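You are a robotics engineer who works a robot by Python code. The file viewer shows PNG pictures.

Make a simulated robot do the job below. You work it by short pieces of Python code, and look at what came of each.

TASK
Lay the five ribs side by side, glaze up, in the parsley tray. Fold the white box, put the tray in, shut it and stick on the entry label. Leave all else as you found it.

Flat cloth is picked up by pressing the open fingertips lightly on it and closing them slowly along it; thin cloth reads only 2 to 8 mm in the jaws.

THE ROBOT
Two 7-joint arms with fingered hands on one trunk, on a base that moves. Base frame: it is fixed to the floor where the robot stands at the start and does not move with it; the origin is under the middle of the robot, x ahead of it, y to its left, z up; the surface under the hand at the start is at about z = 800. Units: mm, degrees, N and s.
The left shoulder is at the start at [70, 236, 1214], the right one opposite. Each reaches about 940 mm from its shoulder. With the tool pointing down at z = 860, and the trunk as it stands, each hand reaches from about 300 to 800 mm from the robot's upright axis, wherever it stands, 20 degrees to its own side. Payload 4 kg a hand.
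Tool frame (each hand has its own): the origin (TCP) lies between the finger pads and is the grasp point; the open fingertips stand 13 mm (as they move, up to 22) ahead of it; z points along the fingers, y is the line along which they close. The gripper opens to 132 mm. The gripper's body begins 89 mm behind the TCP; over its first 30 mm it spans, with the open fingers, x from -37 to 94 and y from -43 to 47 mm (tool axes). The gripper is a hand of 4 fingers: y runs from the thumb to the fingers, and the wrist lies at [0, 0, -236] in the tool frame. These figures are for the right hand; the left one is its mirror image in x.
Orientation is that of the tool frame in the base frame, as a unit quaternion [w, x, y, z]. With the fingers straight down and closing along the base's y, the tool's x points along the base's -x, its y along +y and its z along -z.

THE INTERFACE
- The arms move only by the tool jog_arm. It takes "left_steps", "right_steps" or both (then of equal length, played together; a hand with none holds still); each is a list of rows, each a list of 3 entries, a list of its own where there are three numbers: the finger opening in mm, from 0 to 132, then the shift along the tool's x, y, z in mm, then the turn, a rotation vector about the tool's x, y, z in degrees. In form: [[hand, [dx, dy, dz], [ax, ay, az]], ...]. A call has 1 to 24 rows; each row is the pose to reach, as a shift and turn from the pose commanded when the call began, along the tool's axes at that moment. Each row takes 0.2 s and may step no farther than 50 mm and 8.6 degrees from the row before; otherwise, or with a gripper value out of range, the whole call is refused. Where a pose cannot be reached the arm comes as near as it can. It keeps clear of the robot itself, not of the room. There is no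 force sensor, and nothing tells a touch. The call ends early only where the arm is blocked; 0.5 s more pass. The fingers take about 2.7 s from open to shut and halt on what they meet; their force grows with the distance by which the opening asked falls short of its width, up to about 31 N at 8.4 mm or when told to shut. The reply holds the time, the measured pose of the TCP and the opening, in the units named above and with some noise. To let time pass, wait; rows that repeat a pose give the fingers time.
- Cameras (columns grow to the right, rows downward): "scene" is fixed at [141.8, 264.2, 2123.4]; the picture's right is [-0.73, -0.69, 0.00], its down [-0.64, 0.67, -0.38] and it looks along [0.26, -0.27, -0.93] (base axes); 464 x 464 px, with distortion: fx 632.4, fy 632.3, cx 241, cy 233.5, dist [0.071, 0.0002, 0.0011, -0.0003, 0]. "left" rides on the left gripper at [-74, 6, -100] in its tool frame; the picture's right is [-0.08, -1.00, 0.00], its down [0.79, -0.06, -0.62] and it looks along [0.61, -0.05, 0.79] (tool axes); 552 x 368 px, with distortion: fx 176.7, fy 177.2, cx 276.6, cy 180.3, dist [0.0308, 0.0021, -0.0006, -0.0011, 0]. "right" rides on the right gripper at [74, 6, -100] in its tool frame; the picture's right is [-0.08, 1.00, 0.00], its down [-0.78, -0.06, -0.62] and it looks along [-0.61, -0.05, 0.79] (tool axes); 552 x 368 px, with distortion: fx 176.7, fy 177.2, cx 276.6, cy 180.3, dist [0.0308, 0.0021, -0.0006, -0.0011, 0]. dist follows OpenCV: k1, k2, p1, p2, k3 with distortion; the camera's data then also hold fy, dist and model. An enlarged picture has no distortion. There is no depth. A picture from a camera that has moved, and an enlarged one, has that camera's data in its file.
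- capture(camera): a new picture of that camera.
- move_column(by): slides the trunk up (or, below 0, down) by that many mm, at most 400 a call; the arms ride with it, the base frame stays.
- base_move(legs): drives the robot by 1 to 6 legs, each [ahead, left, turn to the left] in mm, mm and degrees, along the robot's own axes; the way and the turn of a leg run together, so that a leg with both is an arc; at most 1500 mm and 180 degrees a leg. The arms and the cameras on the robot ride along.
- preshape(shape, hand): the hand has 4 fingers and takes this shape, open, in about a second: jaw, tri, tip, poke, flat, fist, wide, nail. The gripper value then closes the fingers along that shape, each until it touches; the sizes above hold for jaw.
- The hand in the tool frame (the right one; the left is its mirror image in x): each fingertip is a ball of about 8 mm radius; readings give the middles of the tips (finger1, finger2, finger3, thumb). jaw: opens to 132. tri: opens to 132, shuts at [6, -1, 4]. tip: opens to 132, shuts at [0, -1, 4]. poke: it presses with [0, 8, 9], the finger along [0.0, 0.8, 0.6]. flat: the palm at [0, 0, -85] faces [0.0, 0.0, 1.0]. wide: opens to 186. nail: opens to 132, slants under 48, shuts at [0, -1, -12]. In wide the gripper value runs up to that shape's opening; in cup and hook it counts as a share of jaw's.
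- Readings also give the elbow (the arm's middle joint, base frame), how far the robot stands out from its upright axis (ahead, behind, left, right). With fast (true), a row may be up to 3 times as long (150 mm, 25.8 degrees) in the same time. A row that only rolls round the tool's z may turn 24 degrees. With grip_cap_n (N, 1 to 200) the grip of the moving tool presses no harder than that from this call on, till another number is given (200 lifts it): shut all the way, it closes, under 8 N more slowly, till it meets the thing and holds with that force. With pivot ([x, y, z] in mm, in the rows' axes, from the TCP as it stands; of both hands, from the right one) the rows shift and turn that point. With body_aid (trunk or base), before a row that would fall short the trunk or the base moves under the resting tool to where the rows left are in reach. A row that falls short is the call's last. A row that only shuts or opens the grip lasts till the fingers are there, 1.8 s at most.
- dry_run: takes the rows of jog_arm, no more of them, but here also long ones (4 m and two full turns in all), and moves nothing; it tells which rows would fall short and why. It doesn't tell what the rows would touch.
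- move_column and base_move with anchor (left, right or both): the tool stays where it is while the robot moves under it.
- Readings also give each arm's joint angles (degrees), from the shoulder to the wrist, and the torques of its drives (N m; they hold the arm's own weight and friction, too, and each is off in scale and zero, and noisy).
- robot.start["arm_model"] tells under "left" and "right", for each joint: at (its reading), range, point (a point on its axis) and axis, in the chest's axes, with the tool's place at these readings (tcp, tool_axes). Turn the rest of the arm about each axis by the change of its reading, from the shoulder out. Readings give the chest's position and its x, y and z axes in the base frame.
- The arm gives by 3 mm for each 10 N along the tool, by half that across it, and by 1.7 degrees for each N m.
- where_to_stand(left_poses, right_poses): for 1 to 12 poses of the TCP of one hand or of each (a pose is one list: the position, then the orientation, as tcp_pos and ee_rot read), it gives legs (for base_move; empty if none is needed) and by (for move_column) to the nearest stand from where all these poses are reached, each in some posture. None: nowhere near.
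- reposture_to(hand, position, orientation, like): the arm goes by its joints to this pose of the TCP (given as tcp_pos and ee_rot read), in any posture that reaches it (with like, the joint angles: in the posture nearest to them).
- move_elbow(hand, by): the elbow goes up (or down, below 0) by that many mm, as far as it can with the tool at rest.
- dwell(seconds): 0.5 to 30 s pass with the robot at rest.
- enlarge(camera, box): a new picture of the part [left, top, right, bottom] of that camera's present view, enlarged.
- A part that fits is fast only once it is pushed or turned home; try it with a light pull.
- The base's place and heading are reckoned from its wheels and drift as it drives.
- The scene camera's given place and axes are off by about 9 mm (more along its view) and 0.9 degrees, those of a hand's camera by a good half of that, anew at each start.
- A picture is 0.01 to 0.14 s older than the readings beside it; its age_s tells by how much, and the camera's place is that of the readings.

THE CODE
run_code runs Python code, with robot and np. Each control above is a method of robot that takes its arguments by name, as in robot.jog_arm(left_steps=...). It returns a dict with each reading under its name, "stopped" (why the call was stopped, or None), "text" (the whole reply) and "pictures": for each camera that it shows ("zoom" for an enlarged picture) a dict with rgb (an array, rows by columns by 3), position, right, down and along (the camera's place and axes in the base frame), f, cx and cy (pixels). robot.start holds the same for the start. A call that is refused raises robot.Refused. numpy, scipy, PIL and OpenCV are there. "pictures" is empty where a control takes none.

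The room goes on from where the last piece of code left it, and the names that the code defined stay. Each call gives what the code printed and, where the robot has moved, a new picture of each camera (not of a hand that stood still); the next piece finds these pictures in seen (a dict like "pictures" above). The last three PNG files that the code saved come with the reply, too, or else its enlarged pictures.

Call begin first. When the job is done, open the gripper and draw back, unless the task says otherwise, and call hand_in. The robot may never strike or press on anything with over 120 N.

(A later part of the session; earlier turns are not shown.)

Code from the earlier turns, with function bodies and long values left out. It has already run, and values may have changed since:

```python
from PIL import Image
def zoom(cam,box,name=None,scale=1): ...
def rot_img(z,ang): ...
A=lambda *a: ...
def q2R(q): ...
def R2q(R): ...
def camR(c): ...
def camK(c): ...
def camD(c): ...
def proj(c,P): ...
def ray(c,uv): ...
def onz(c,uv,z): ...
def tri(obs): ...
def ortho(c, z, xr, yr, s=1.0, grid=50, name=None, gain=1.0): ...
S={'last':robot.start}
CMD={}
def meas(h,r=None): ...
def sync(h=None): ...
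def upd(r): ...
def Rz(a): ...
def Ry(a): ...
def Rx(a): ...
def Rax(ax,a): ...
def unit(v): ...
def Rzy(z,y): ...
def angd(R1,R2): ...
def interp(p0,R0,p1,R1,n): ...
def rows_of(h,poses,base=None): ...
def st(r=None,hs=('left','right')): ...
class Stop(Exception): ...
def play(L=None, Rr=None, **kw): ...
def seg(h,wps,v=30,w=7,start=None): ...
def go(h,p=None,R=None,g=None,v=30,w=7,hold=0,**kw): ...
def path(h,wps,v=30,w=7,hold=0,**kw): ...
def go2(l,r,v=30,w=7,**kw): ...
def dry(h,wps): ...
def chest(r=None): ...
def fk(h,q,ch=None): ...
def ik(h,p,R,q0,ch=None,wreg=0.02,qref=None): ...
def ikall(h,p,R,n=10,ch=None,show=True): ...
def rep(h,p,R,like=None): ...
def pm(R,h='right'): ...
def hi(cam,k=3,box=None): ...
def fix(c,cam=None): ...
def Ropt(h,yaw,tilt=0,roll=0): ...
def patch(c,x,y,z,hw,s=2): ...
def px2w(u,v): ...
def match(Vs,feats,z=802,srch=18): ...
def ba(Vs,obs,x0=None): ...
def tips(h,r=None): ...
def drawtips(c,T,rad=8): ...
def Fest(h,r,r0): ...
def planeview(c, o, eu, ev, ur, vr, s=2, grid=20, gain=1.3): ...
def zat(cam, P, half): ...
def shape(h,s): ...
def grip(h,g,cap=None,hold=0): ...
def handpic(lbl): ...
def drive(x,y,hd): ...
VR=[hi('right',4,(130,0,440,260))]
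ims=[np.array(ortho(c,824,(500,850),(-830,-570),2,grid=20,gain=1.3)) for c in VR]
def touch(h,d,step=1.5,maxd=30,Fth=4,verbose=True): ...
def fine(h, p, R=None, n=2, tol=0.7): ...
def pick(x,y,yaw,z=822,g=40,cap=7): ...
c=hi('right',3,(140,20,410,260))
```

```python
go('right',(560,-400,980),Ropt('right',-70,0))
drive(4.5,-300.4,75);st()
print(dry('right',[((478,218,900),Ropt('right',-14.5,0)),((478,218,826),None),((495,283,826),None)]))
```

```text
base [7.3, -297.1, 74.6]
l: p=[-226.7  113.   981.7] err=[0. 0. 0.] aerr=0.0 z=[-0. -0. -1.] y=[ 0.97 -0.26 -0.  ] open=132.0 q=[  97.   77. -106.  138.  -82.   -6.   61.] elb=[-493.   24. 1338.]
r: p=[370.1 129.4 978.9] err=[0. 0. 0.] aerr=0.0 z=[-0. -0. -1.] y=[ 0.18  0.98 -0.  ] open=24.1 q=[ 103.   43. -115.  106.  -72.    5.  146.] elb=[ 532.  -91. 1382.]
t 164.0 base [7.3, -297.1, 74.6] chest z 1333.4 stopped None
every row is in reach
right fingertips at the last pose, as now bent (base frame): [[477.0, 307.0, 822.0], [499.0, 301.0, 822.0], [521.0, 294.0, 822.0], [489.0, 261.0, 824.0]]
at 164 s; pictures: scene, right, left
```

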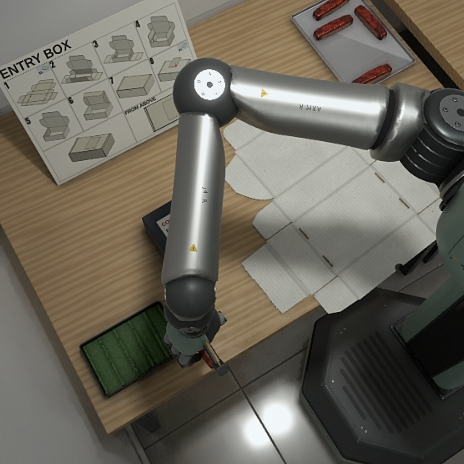

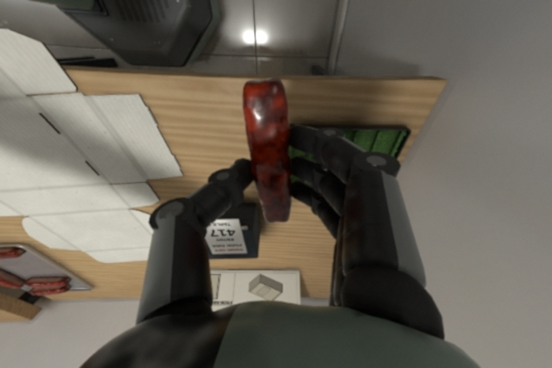

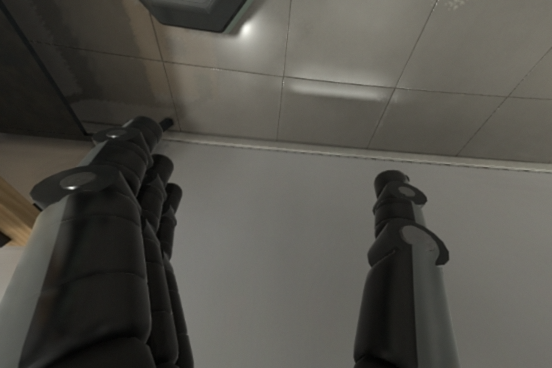

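```python
TY=-14.5
def tview(c,cx,cy,yaw,z,hx=80,hy=110,s=3.5,grid=10,gain=1.4):
    ex=Rz(yaw)[:,0];ey=Rz(yaw)[:,1]
    # picture right = -ey, down = -ex
    return planeview(c,(cx,cy,z),-ey,-ex,(-hy,hy),(-hx,hx),s=s,grid=grid,gain=gain)
def inhand(c,zt=-1.5,h='right'):
    p,R=meas(h)
    return planeview(c,p+R[:,2]*zt,-R[:,1],R[:,0],(-40,40),(-80,80),s=3.5,grid=10)
go('right',(505,212,900),Ropt('right',TY,0),hold=2);st(hs=['right'])
c=hi('right',3,(110,0,450,240))
Image.fromarray(np.hstack([tview(c,478,218,TY,823),inhand(c)])).save('a.png')
```

```text
r: p=[505.2 209.8 902.2] err=[ 0.2 -2.2  2.2] aerr=0.5 z=[ 0. -0. -1.] y=[0.24 0.97 0.  ] open=23.1 q=[  94.   35. -124.   66.  -62.   15.  123.] elb=[ 504.  -52. 1334.]
t 165.9 base [7.3, -297.1, 74.5] chest z 1333.3 stopped None
at 166 s; pictures: scene, right, a.png
```

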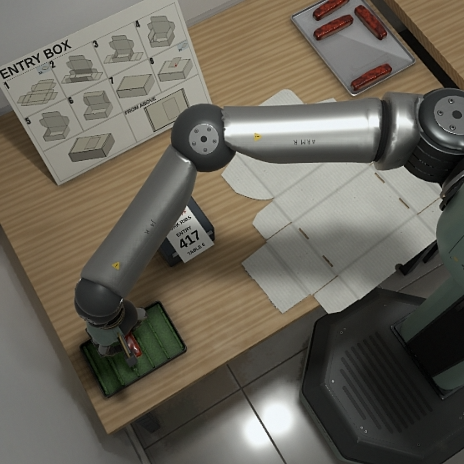

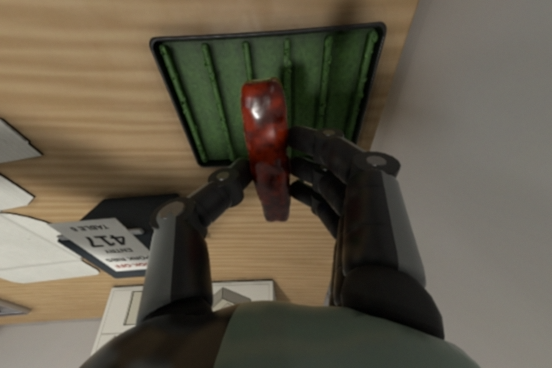

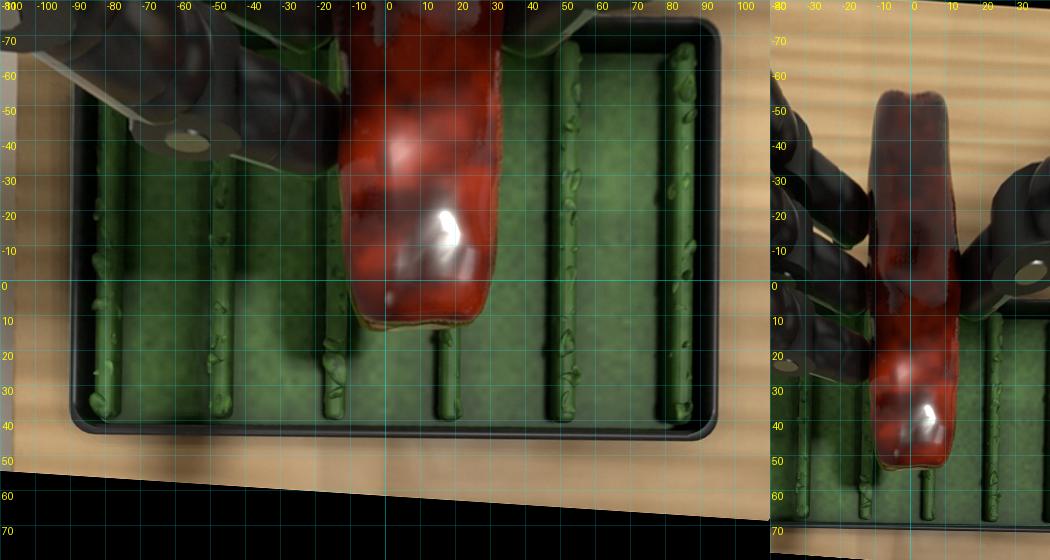

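```python
TC=A(492.0,212.3);TY=-15.25
def lane(k,du=0,dv=0):  # k=-2..2 toward +y ; du, dv: rib's offset in the hand as pictured
    return TC+Rz(TY)[:2,1]*(k*33.4+du)+Rz(TY)[:2,0]*dv
def hover(k,du=0,dv=0,z=848,dyaw=0):
    xy=lane(k,du,dv);R=Ropt('right',TY+dyaw,0)
    go('right',(*xy,z+15),R);go('right',(*xy,z),v=8);print(fine('right',(*xy,z)))
    c=hi('right',3,(110,0,450,240))
    Image.fromarray(np.hstack([tview(c,*TC,TY,823),inhand(c)])).save('a.png');return c
c=hover(0,0.7)
```

```text
[492.2 213.  848.3]
at 169 s; pictures: scene, right, a.png
```

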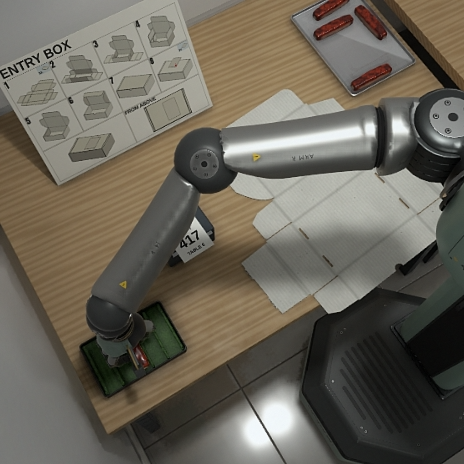

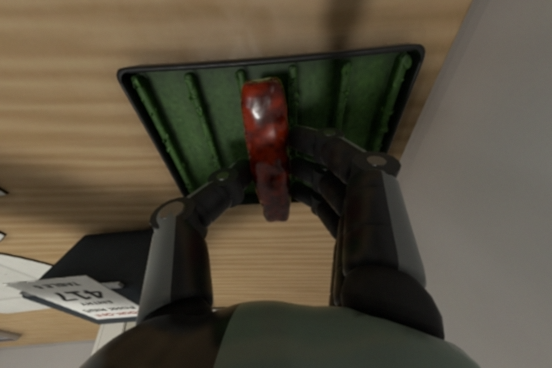

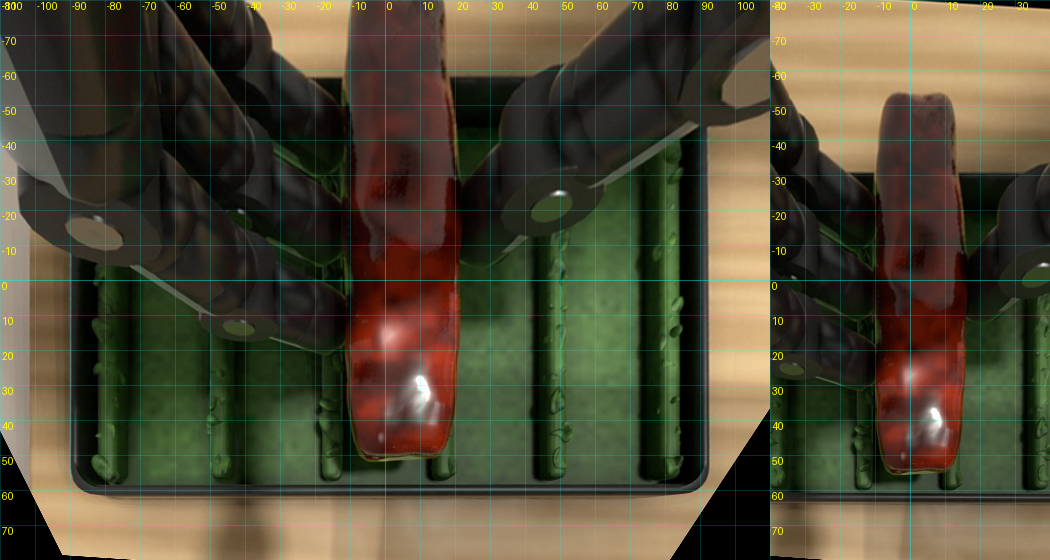

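```python
def nudge(du,dv,h='right'):
    go(h,CMD[h][0]+np.r_[-Rz(TY)[:2,1]*du-Rz(TY)[:2,0]*dv,0])
nudge(-1,1)
p=CMD['right'][0].copy();go('right',(p[0],p[1],836),v=4)
touch('right',(0,0,-1),step=1.5,maxd=9,Fth=4)
c=hi('right',3,(110,0,450,240))
Image.fromarray(np.hstack([tview(c,*TC,TY,823),inhand(c)])).save('a.png')
```

```text
1.5 [490.5 214.1 833.8] lag -0.7 [ 0.11 -1.52  0.4 ]
3.0 [491.7 215.4 834.1] lag 1.1 [ 0.7  -1.26  0.36]
4.5 [491.3 213.4 831.7] lag 0.2 [ 0.22 -0.46  1.53]
6.0 [491.3 213.6 831.5] lag 1.5 [ 1.07 -1.11  4.43]
at 173 s; pictures: scene, right, a.png
```

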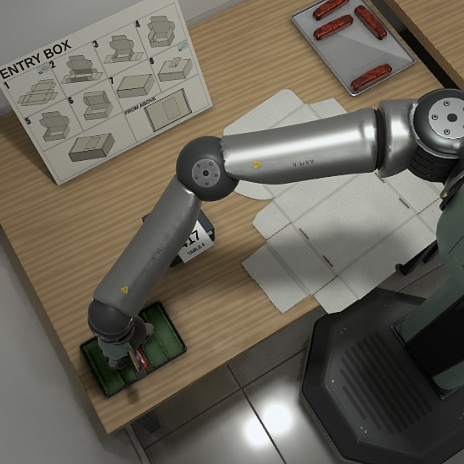

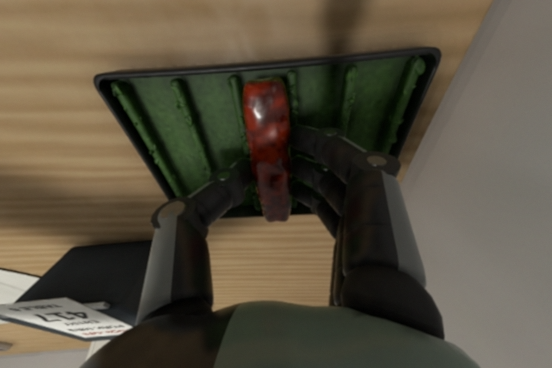

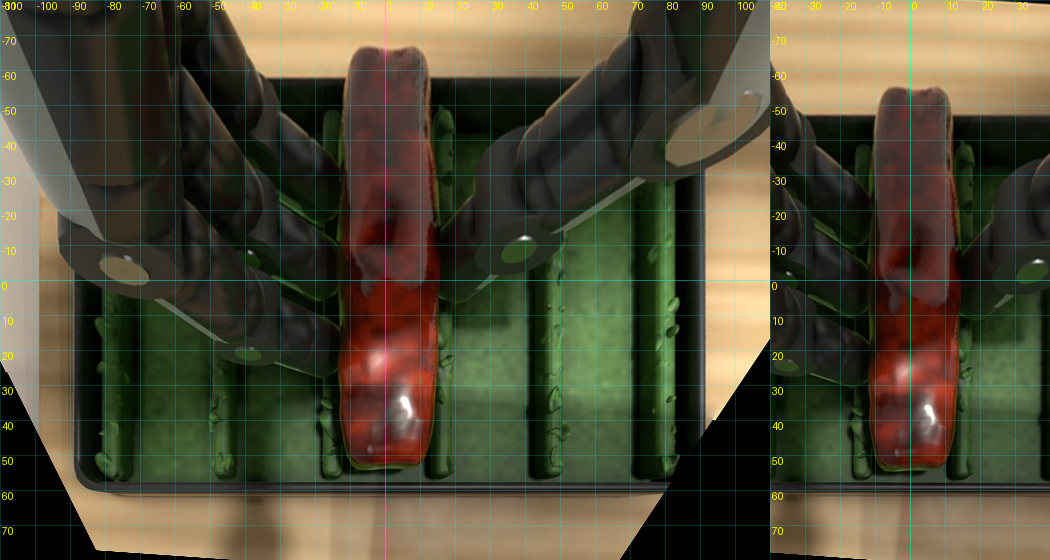

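```python
def release(g=36,up=2.0):
    go('right',CMD['right'][0]+A(0,0,up));grip('right',g,hold=3)
    go('right',CMD['right'][0]+A(0,0,25),v=6);go('right',CMD['right'][0]+A(20,0,50),g=90,hold=3)
    c=hi('right',3,(110,0,450,240));tview(c,*TC,TY,826).save('a.png');return c
c=release()
```

```text
at 178 s; pictures: scene, right, a.png
```

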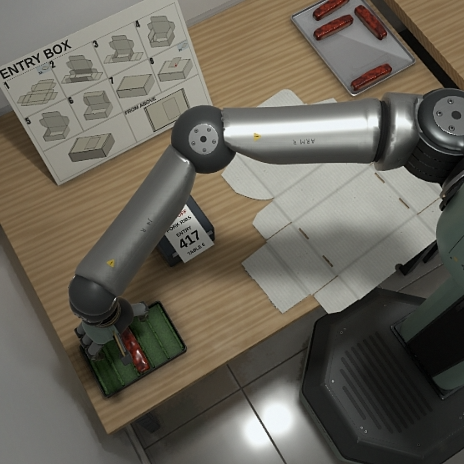

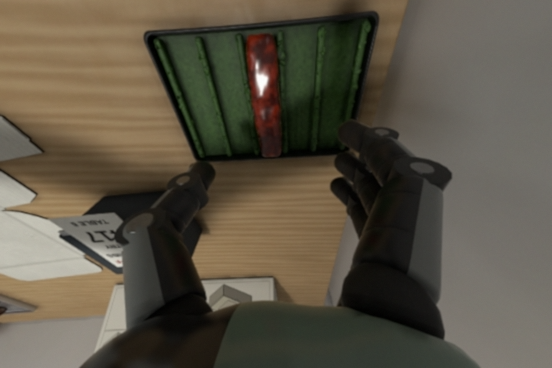

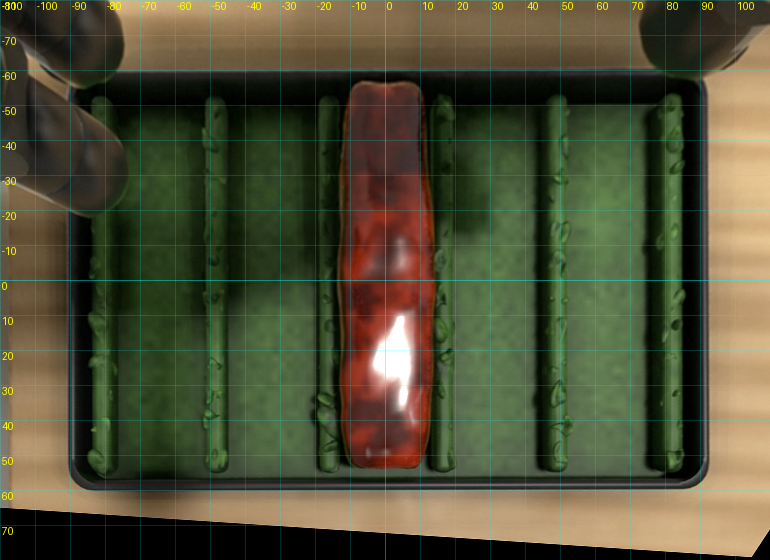

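```python
def turn(hd):
    bh=S['last']['robot x, y, heading'][2]
    r=upd(robot.base_move(legs=[[0.,0.,float(hd-bh)]]));sync();print('base',r['robot x, y, heading'],r['stopped'])
def topan():
    go('right',(380,130,980),Ropt('right',-10,0));turn(14.8)
    go('right',(660,-660,930),Ropt('right',-70,10),g=132,hold=3)
    c=hi('right',3,(60,0,490,260));ortho(c,824,(510,830),(-860,-570),3.2,grid=20,name='a.png',gain=1.3);return c
c=topan();st()
```

```text
base [5.9, -299.3, 14.7] None
l: p=[246.7 108.4 981.7] err=[ 0.4 -1.7  1.2] aerr=0.2 z=[-0.  0. -1.] y=[ 0.26 -0.97 -0.  ] open=132.0 q=[  94.   77. -105.  137.  -82.   -7.   61.] elb=[  36.  296. 1338.]
r: p=[ 660.8 -660.4  931.5] err=[ 0.8 -0.4  1.5] aerr=0.1 z=[-0.06  0.16 -0.99] y=[ 0.94  0.34 -0.  ] open=132.3 q=[  95.   58. -120.   64.  -67.   23.   93.] elb=[ 406. -730. 1339.]
t 185.3 base [5.9, -299.3, 14.7] chest z 1337.6 stopped None
at 185 s; pictures: scene, right, left, a.png
```

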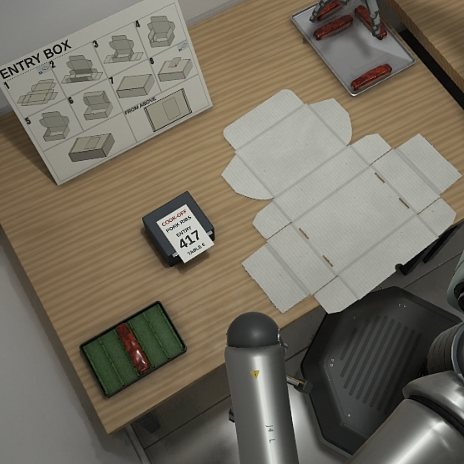

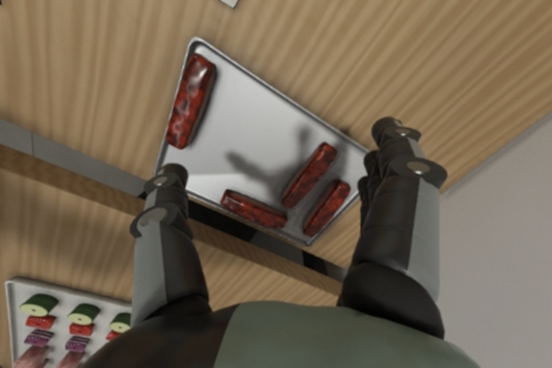

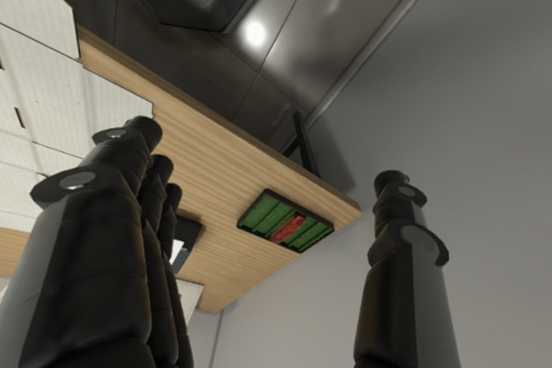

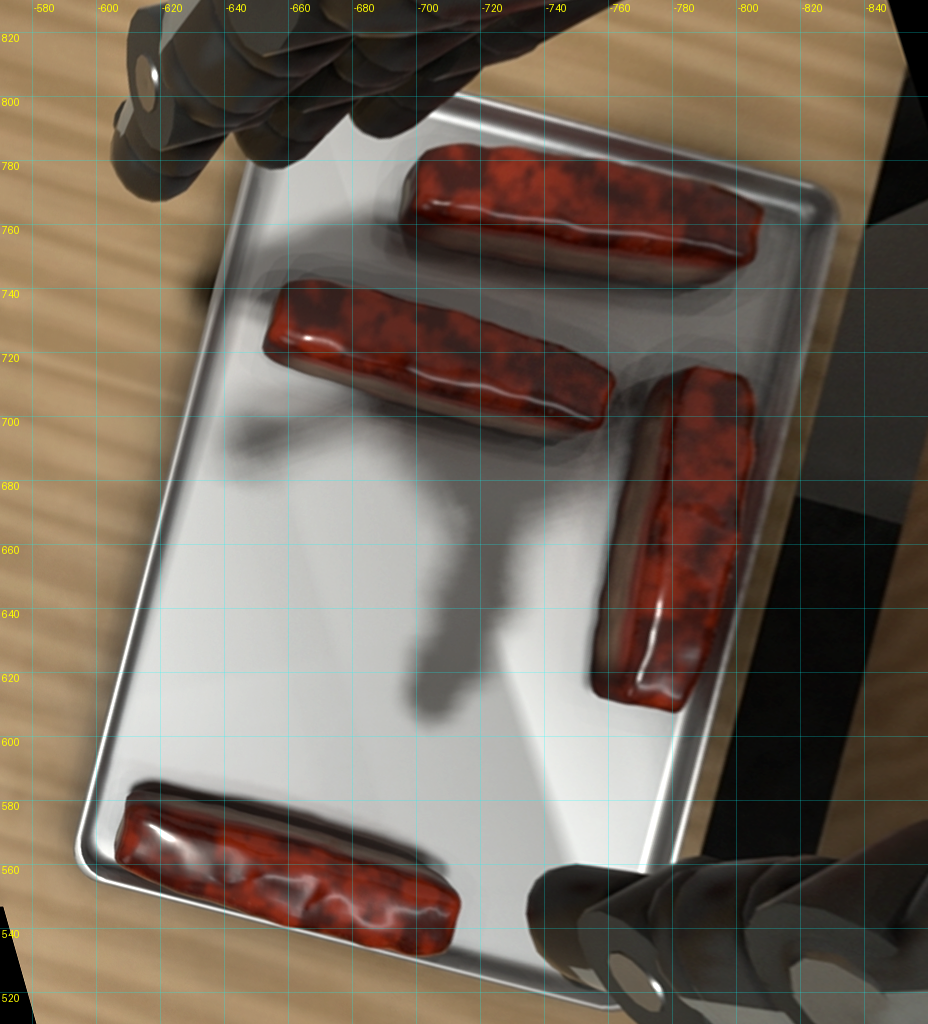

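```python
def ribcheck(x,y,yaw,g=60,z=872):
    go('right',(x,y,z+20),Ropt('right',yaw,0),g=g);go('right',(x,y,z),hold=2);fine('right',(x,y,z))
    c=hi('right',3,(110,0,450,240));tview(c,x,y,yaw,824,hx=80,hy=60,s=5).save('a.png');st(hs=['right']);return c
c=ribcheck(718.5,-708,-104.3)
```

```text
r: p=[ 718.9 -708.3  871.7] err=[ 0.4 -0.3 -0.3] aerr=0.3 z=[-0.  0. -1.] y=[ 0.97 -0.24 -0.  ] open=60.0 q=[  83.   44. -121.   36.  -63.   25.  118.] elb=[ 444. -658. 1284.]
t 189.6 base [5.9, -299.3, 14.7] chest z 1333.2 stopped None
at 190 s; pictures: scene, right, a.png
```

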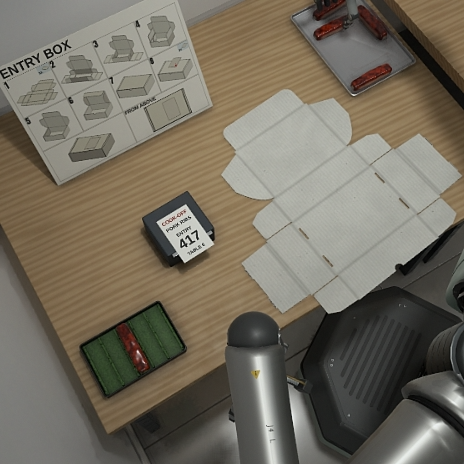

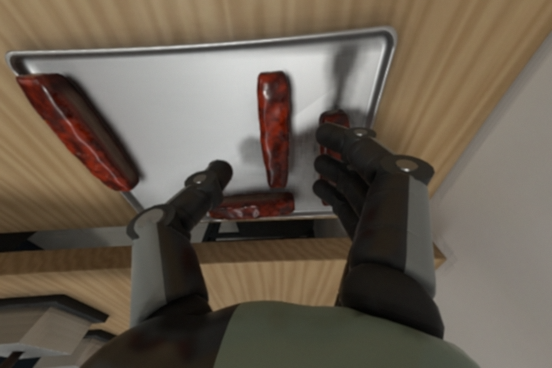

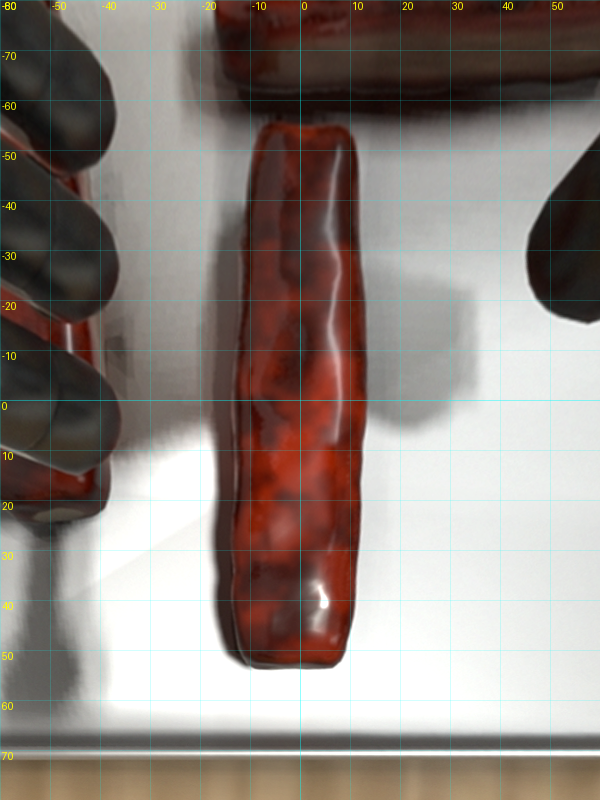

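```python
def totray():
    go('right',CMD['right'][0]*A(1,1,0)+A(-20,30,930));go('right',(560,-400,980),Ropt('right',-70,0));turn(74.6)
    go('right',(*(TC+A(20,0)),900),Ropt('right',TY,0),hold=3)
    c=hi('right',3,(110,0,450,240));print('open',S['last']['right_opening'])
    Image.fromarray(np.hstack([tview(c,*TC,TY,823),inhand(c)])).save('a.png');return c
pick(719,-708.3,-105.5,g=36)
c=totray()
```

```text
[ 720.3 -709.1  821.7]
open 22.6 [[23.1, 19.0, 4.7], [-0.5, 18.8, 5.3], [-22.6, 18.6, 4.8], [0.7, -20.2, 4.1]] [ 720.3 -708.9  821.5]
open 22.6
base [4.6, -301.9, 74.4] None
open 21.6
at 210 s; pictures: scene, right, left, a.png
```

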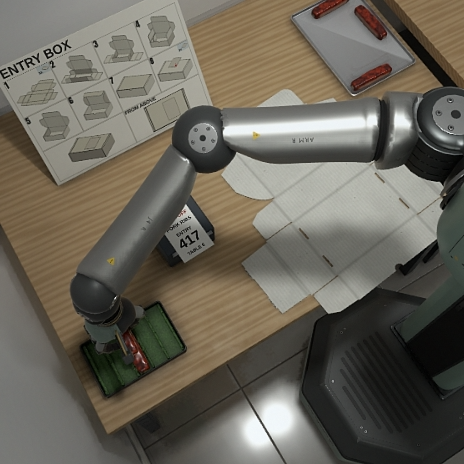

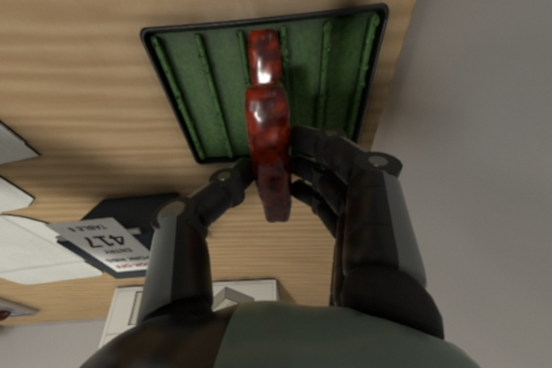

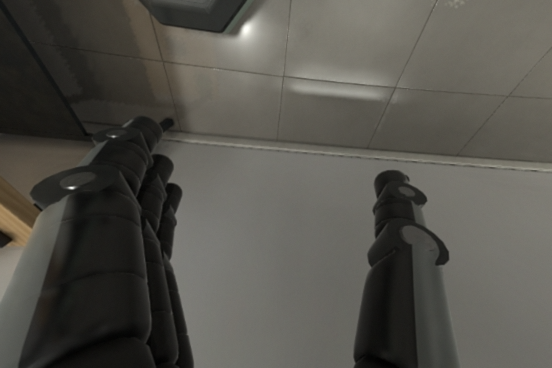

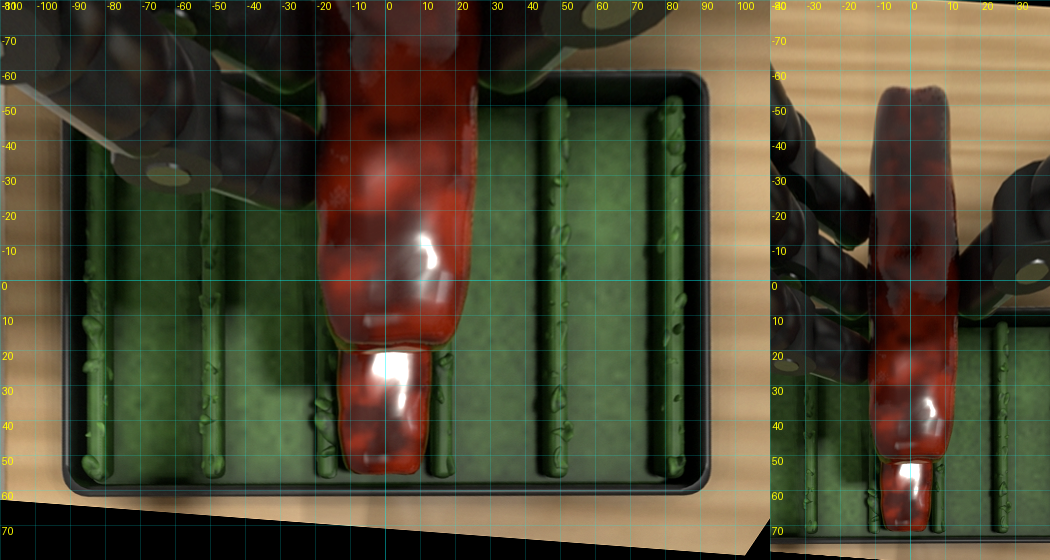

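```python
c=hover(2,0.7,-2.5,z=845)
```

```text
[507.3 278.2 844.7]
at 214 s; pictures: scene, right, a.png
```

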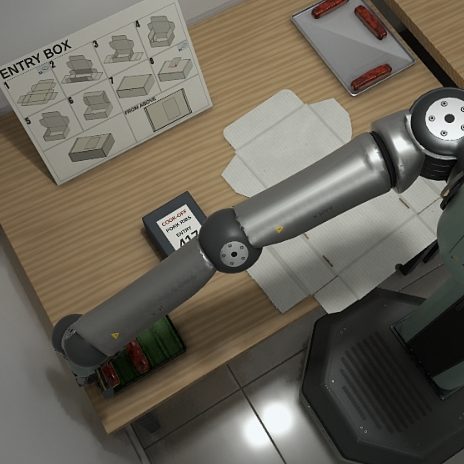

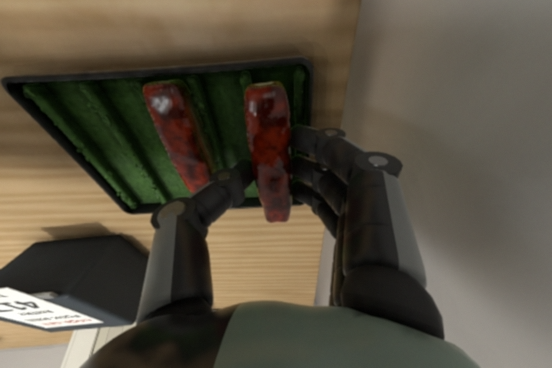

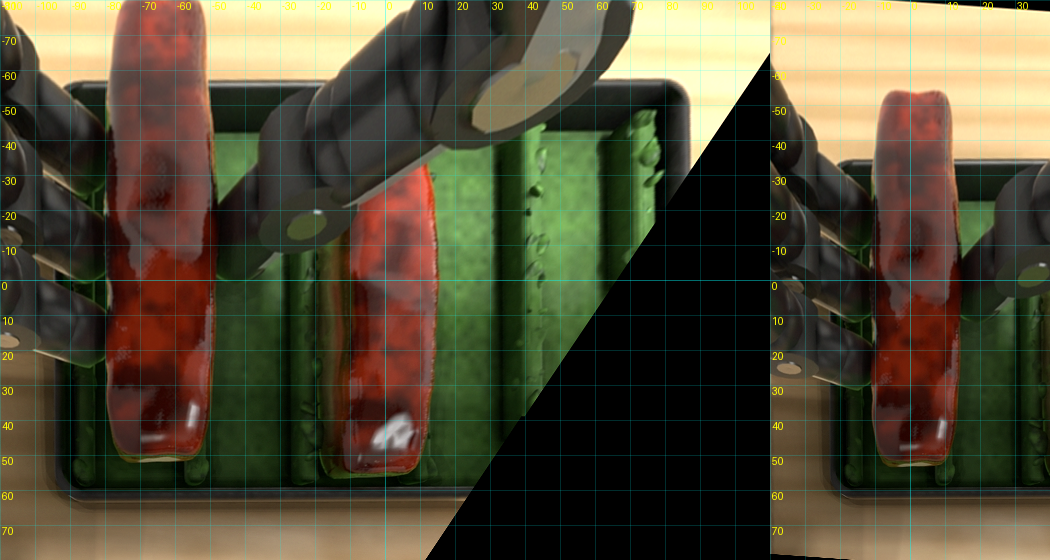

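```python
nudge(-3.2,0.8)
p=CMD['right'][0].copy();go('right',(p[0],p[1],839),v=4)
touch('right',(0,0,-1),step=1.5,maxd=9,Fth=3)
c=hi('right',3,(110,0,450,240))
Image.fromarray(np.hstack([tview(c,*TC,TY,823),inhand(c)])).save('b.png')
```

```text
1.5 [506.3 280.2 836.3] lag -1.2 [ 0.38 -0.89 -1.39]
3.0 [506.6 280.7 835.9] lag -0.1 [-0.5  -0.9  -0.05]
4.5 [506.3 281.2 834.4] lag -0.1 [-0.05 -1.51  0.64]
6.0 [506.3 280.2 833.4] lag 0.4 [-0.29 -1.88  1.84]
7.5 [507.3 280.6 833.1] lag 1.6 [-0.61 -1.83  2.4 ]
9.0 [507.3 280.7 832.8] lag 2.8 [ 0.19 -2.15  5.94]
at 220 s; pictures: scene, right, b.png
```

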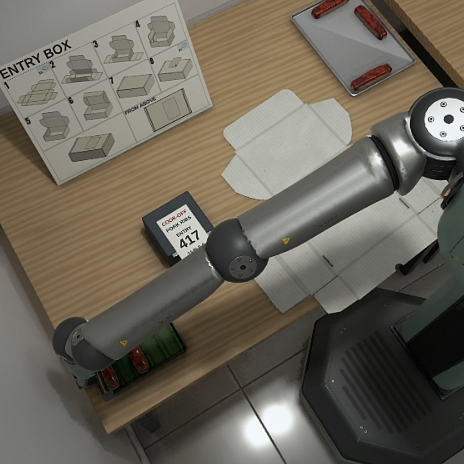

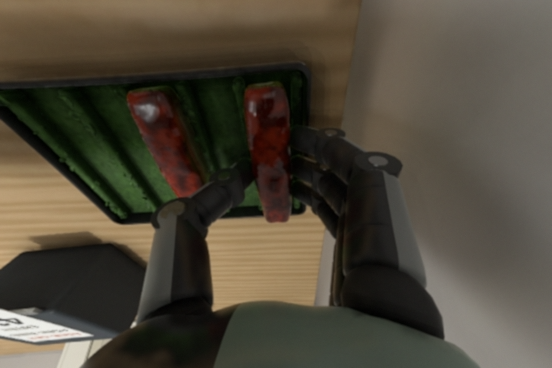

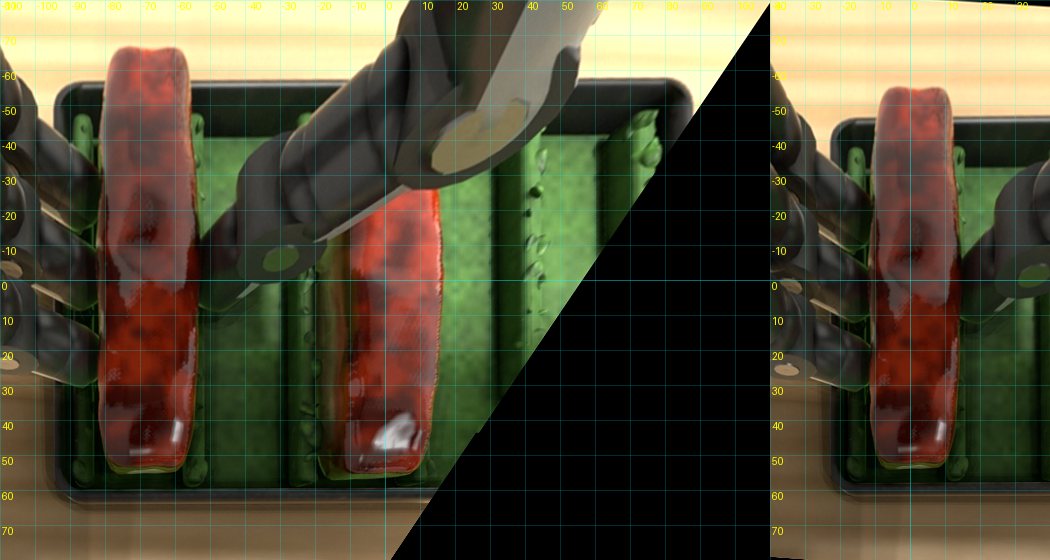

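```python
def release(g=34,up=2.5):
    go('right',CMD['right'][0]+A(0,0,up));grip('right',g,hold=3)
    go('right',CMD['right'][0]+A(0,0,25),v=6);go('right',(*(TC+A(20,0)),910));grip('right',90,hold=3)
    c=hi('right',3,(110,0,450,240));tview(c,*TC,TY,826).save('b.png');return c
c=release();c=topan()
```

```text
base [3.0, -297.9, 15.6] None
at 235 s; pictures: scene, right, left, b.png, a.png
```

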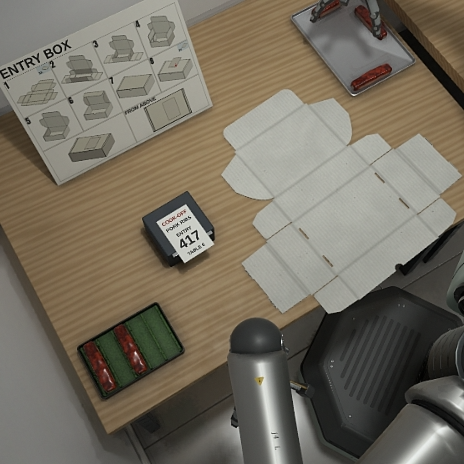

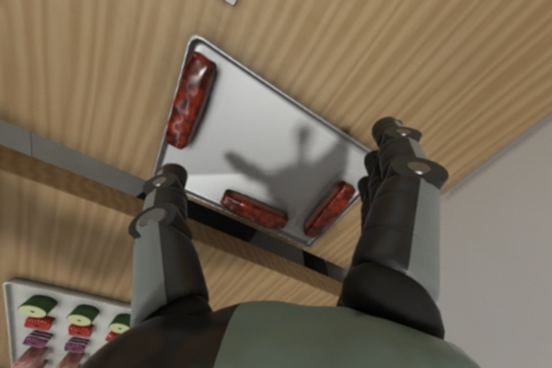

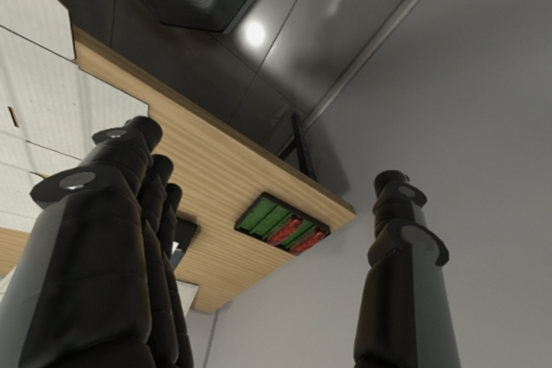

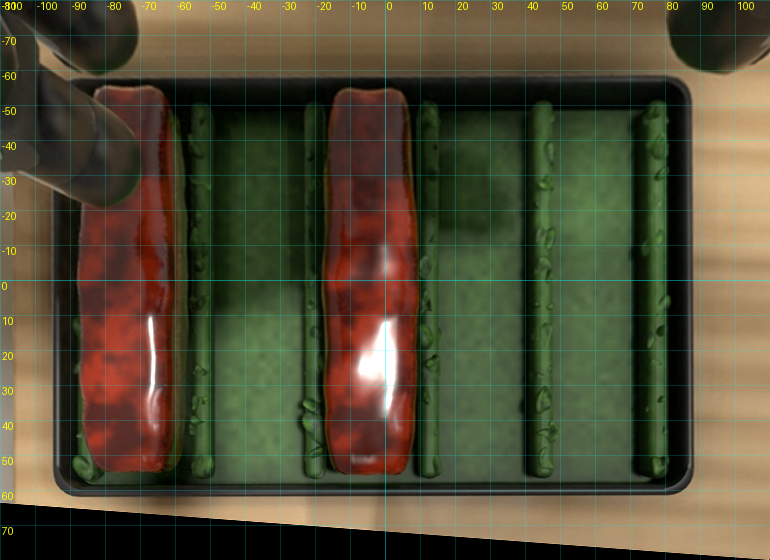

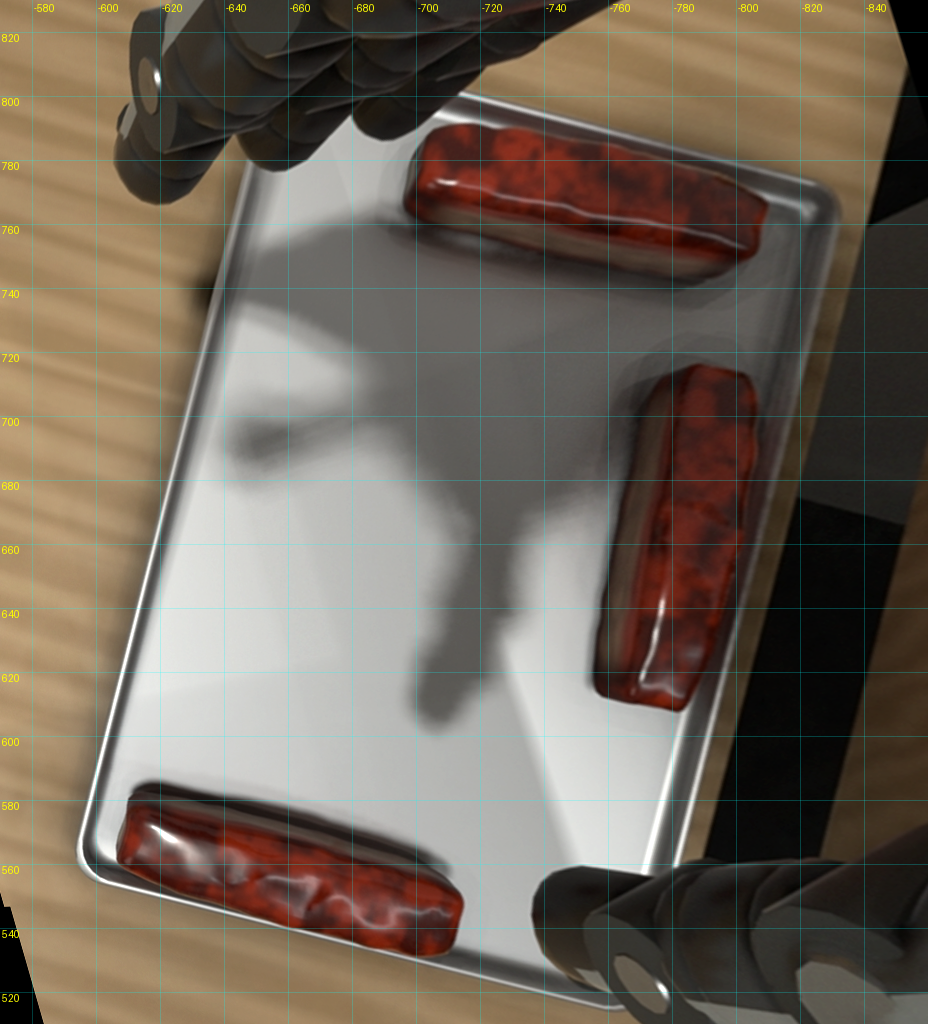

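```python
go('left',CMD['left'][0]+A(30,-20,100))
go('right',(560,-620,1060),Ropt('right',-80,0))
r=upd(robot.move_column(by=-110));sync();turn(30);st()
print(dry('right',[((700,-680,930),Ropt('right',-102,0)),((771,-755,872),None),((771,-755,822),None)]))
```

```text
base [6.8, -300.4, 30.0] None
l: p=[163.8 147.8 971. ] err=[0. 0. 0.] aerr=0.0 z=[ 0.  0. -1.] y=[ 0.51 -0.86  0.  ] open=132.0 q=[ 127.   68. -119.  139.  -84.   13.   69.] elb=[ -94.  277. 1305.]
r: p=[ 621.6 -475.4  949.4] err=[0. 0. 0.] aerr=0.0 z=[-0.  0. -1.] y=[ 0.91  0.41 -0.  ] open=131.8 q=[ 130.   73. -132.  107.  -84.   10.  126.] elb=[ 440. -697. 1291.]
t 242.3 base [6.8, -300.4, 30.0] chest z 1225.5 stopped None
right hand would fall short: row 1 (row 1: joint 3, 5 at its end (1 is at the shoulder); short by 110.0 mm and 19.0 degrees; another posture of the arm reaches the last pose; with body_aid the robot looks for a place from which the rows are in reach)
right fingertips at the last pose, as now bent (base frame): [[850.0, -748.0, 819.0], [845.0, -770.0, 819.0], [840.0, -793.0, 819.0], [698.0, -739.0, 819.0]]
at 242 s; pictures: scene, right, left
```

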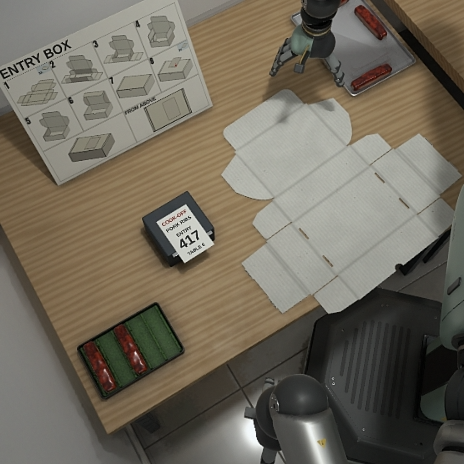

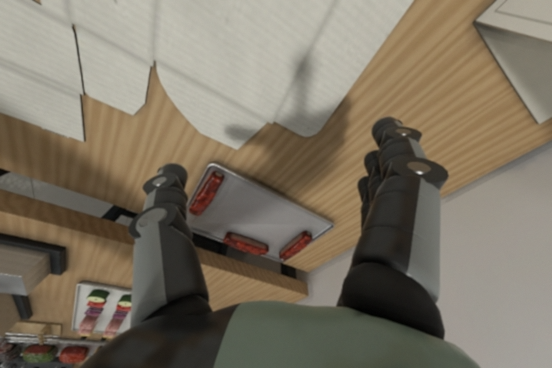

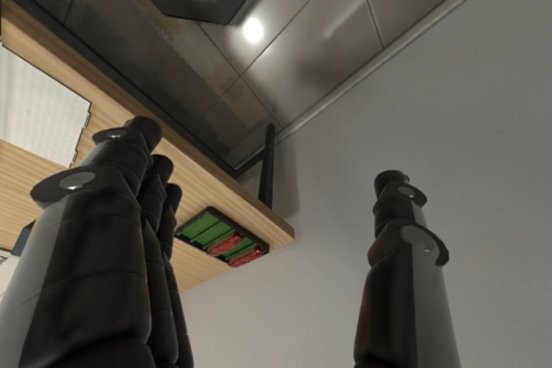

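```python
r=upd(robot.move_column(by=60));sync()
go('right',(620,-520,900),Ropt('right',-80,0),g=60);st(hs=['right'])
print(dry('right',[((700,-680,880),Ropt('right',-102,0)),((771,-755,872),None),((771,-755,822),None)]))
```

```text
r: p=[ 621.2 -517.5  901.7] err=[1.2 2.5 1.7] aerr=0.3 z=[ 0. -0. -1.] y=[0.98 0.18 0.  ] open=61.5 q=[ 116.   78. -132.  104.  -73.    1.  134.] elb=[ 431. -712. 1299.]
t 245.9 base [6.8, -300.4, 30.0] chest z 1278.6 stopped None
every row is in reach
right fingertips at the last pose, as now bent (base frame): [[814.0, -738.0, 819.0], [809.0, -760.0, 819.0], [804.0, -783.0, 819.0], [732.0, -744.0, 820.0]]
at 246 s; pictures: scene, right, left
```

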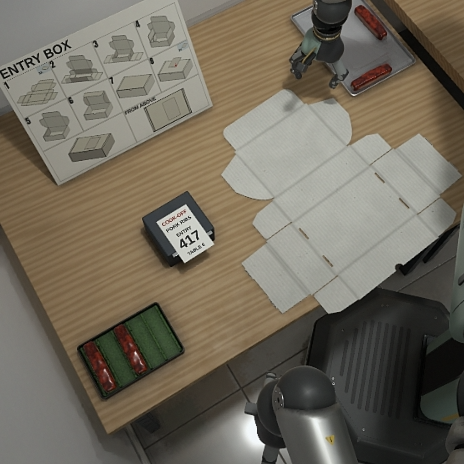

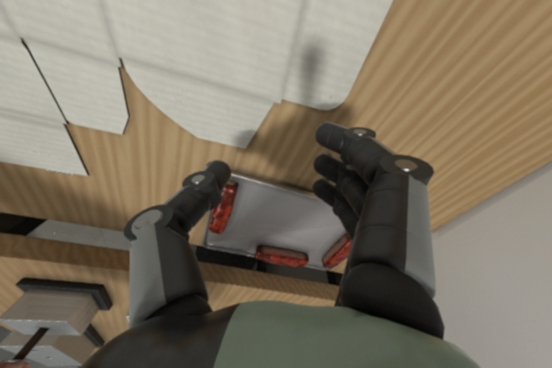

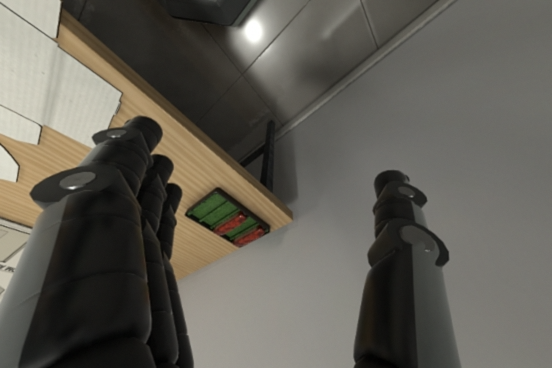

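```python
go('right',(700,-680,885),Ropt('right',-102,0),v=20)
c=ribcheck(771,-752,-102.2,g=70,z=865)
Image.fromarray(np.hstack([tview(c,771,-752,-102.2,z,hx=80,hy=60,s=5) for z in (824,813)])).save('a.png')
```

```text
r: p=[ 772.2 -751.2  865.6] err=[1.6 3.1 3.4] aerr=0.2 z=[-0.  0. -1.] y=[ 0.98 -0.21 -0.  ] open=68.7 q=[  82.   56. -138.   19.  -59.   48.  112.] elb=[ 501. -605. 1226.]
t 254.3 base [6.8, -300.4, 30.0] chest z 1279.3 stopped None
at 254 s; pictures: scene, right, a.png
```

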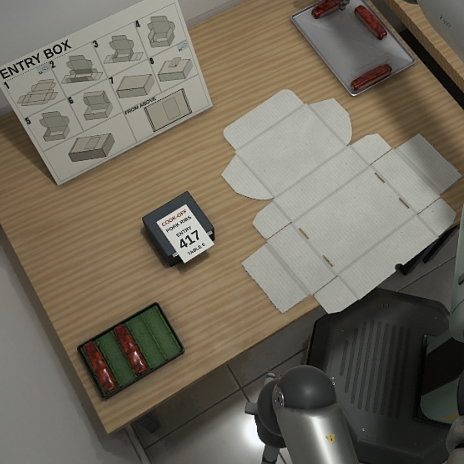

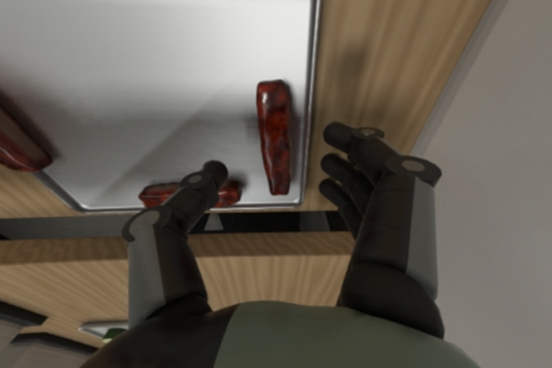

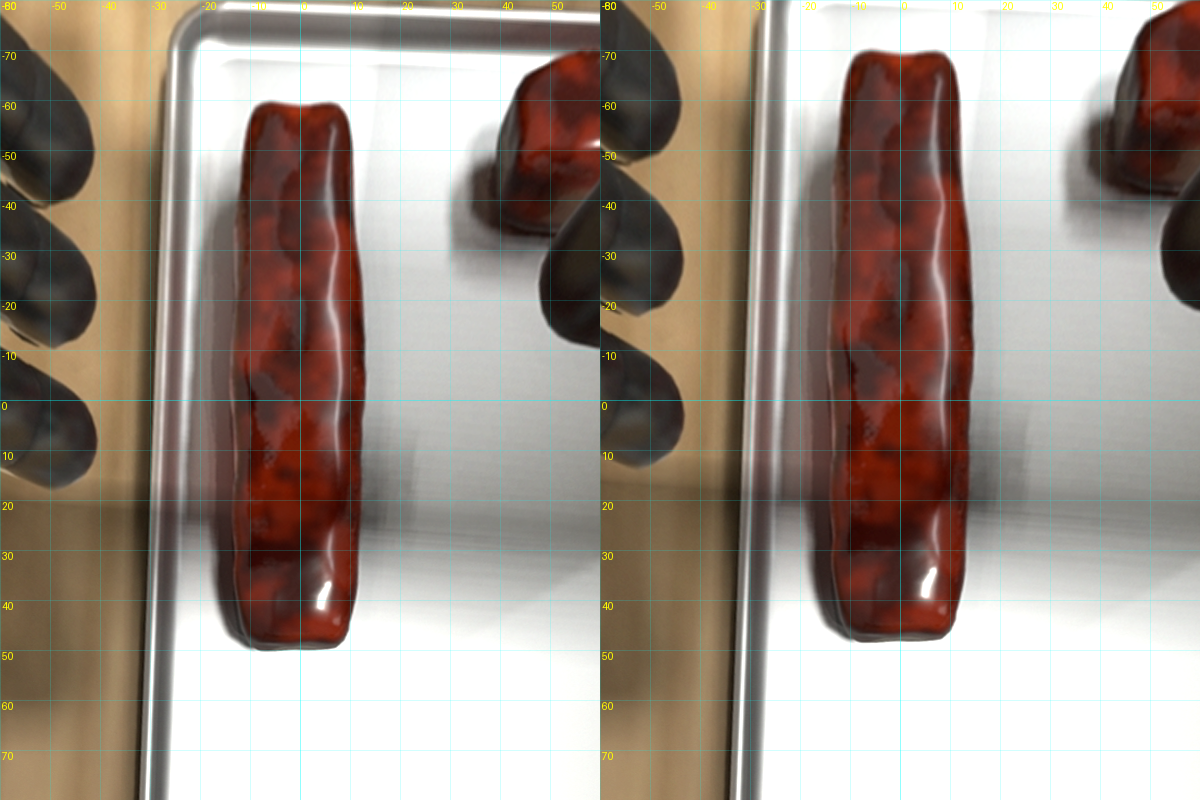

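```python
ey=Rz(-102.2)[:2,1];xy=A(770.5,-757)-ey*2
R=Ropt('right',-102.2,0)
go('right',(*xy,850),R,g=34,hold=2);go('right',(*xy,832),v=6);print(fine('right',(*xy,831)))
touch('right',(0,0,-1),step=1.5,maxd=6,Fth=3)
grip('right',0,cap=7,hold=4);print('open',S['last']['right_opening'],S['last']['right_fingertips'],meas('right')[0])
go('right',CMD['right'][0]+A(0,0,12),v=4);go('right',CMD['right'][0]+A(-50,45,10),v=10);st(hs=['right'])
c=hi('right',3,(140,20,410,260));Image.fromarray(c['rgb'][::-1,::-1]).save('b.png')
```

```text
[ 768.9 -757.   831.7]
1.5 [ 768.1 -756.4  830.1] lag 2.1 [ 0.35  0.1  -0.05]
3.0 [ 768.3 -755.8  830. ] lag 3.5 [ 1.15 -0.19 -0.47]
4.5 [ 767.4 -755.8  827.4] lag 2.4 [-0.34  0.17 -0.78]
6.0 [ 768.3 -756.3  826.1] lag 2.6 [ 0.78  0.06 -1.41]
open 22.7 [[22.5, 20.5, 3.8], [-1.0, 19.7, 5.0], [-23.8, 18.9, 6.0], [-0.1, -21.4, 3.3]] [ 768.2 -756.4  826.1]
r: p=[ 718.2 -711.2  847.3] err=[0.71 2.83 1.8 ] aerr=0.1 z=[ 0.  0. -1.] y=[ 0.98 -0.21  0.  ] open=22.5 q=[  86.   76. -112.   56.  -67.   13.  115.] elb=[ 446. -698. 1257.]
t 267.1 base [6.8, -300.4, 30.0] chest z 1279.3 stopped None
at 267 s; pictures: scene, right, b.png
```

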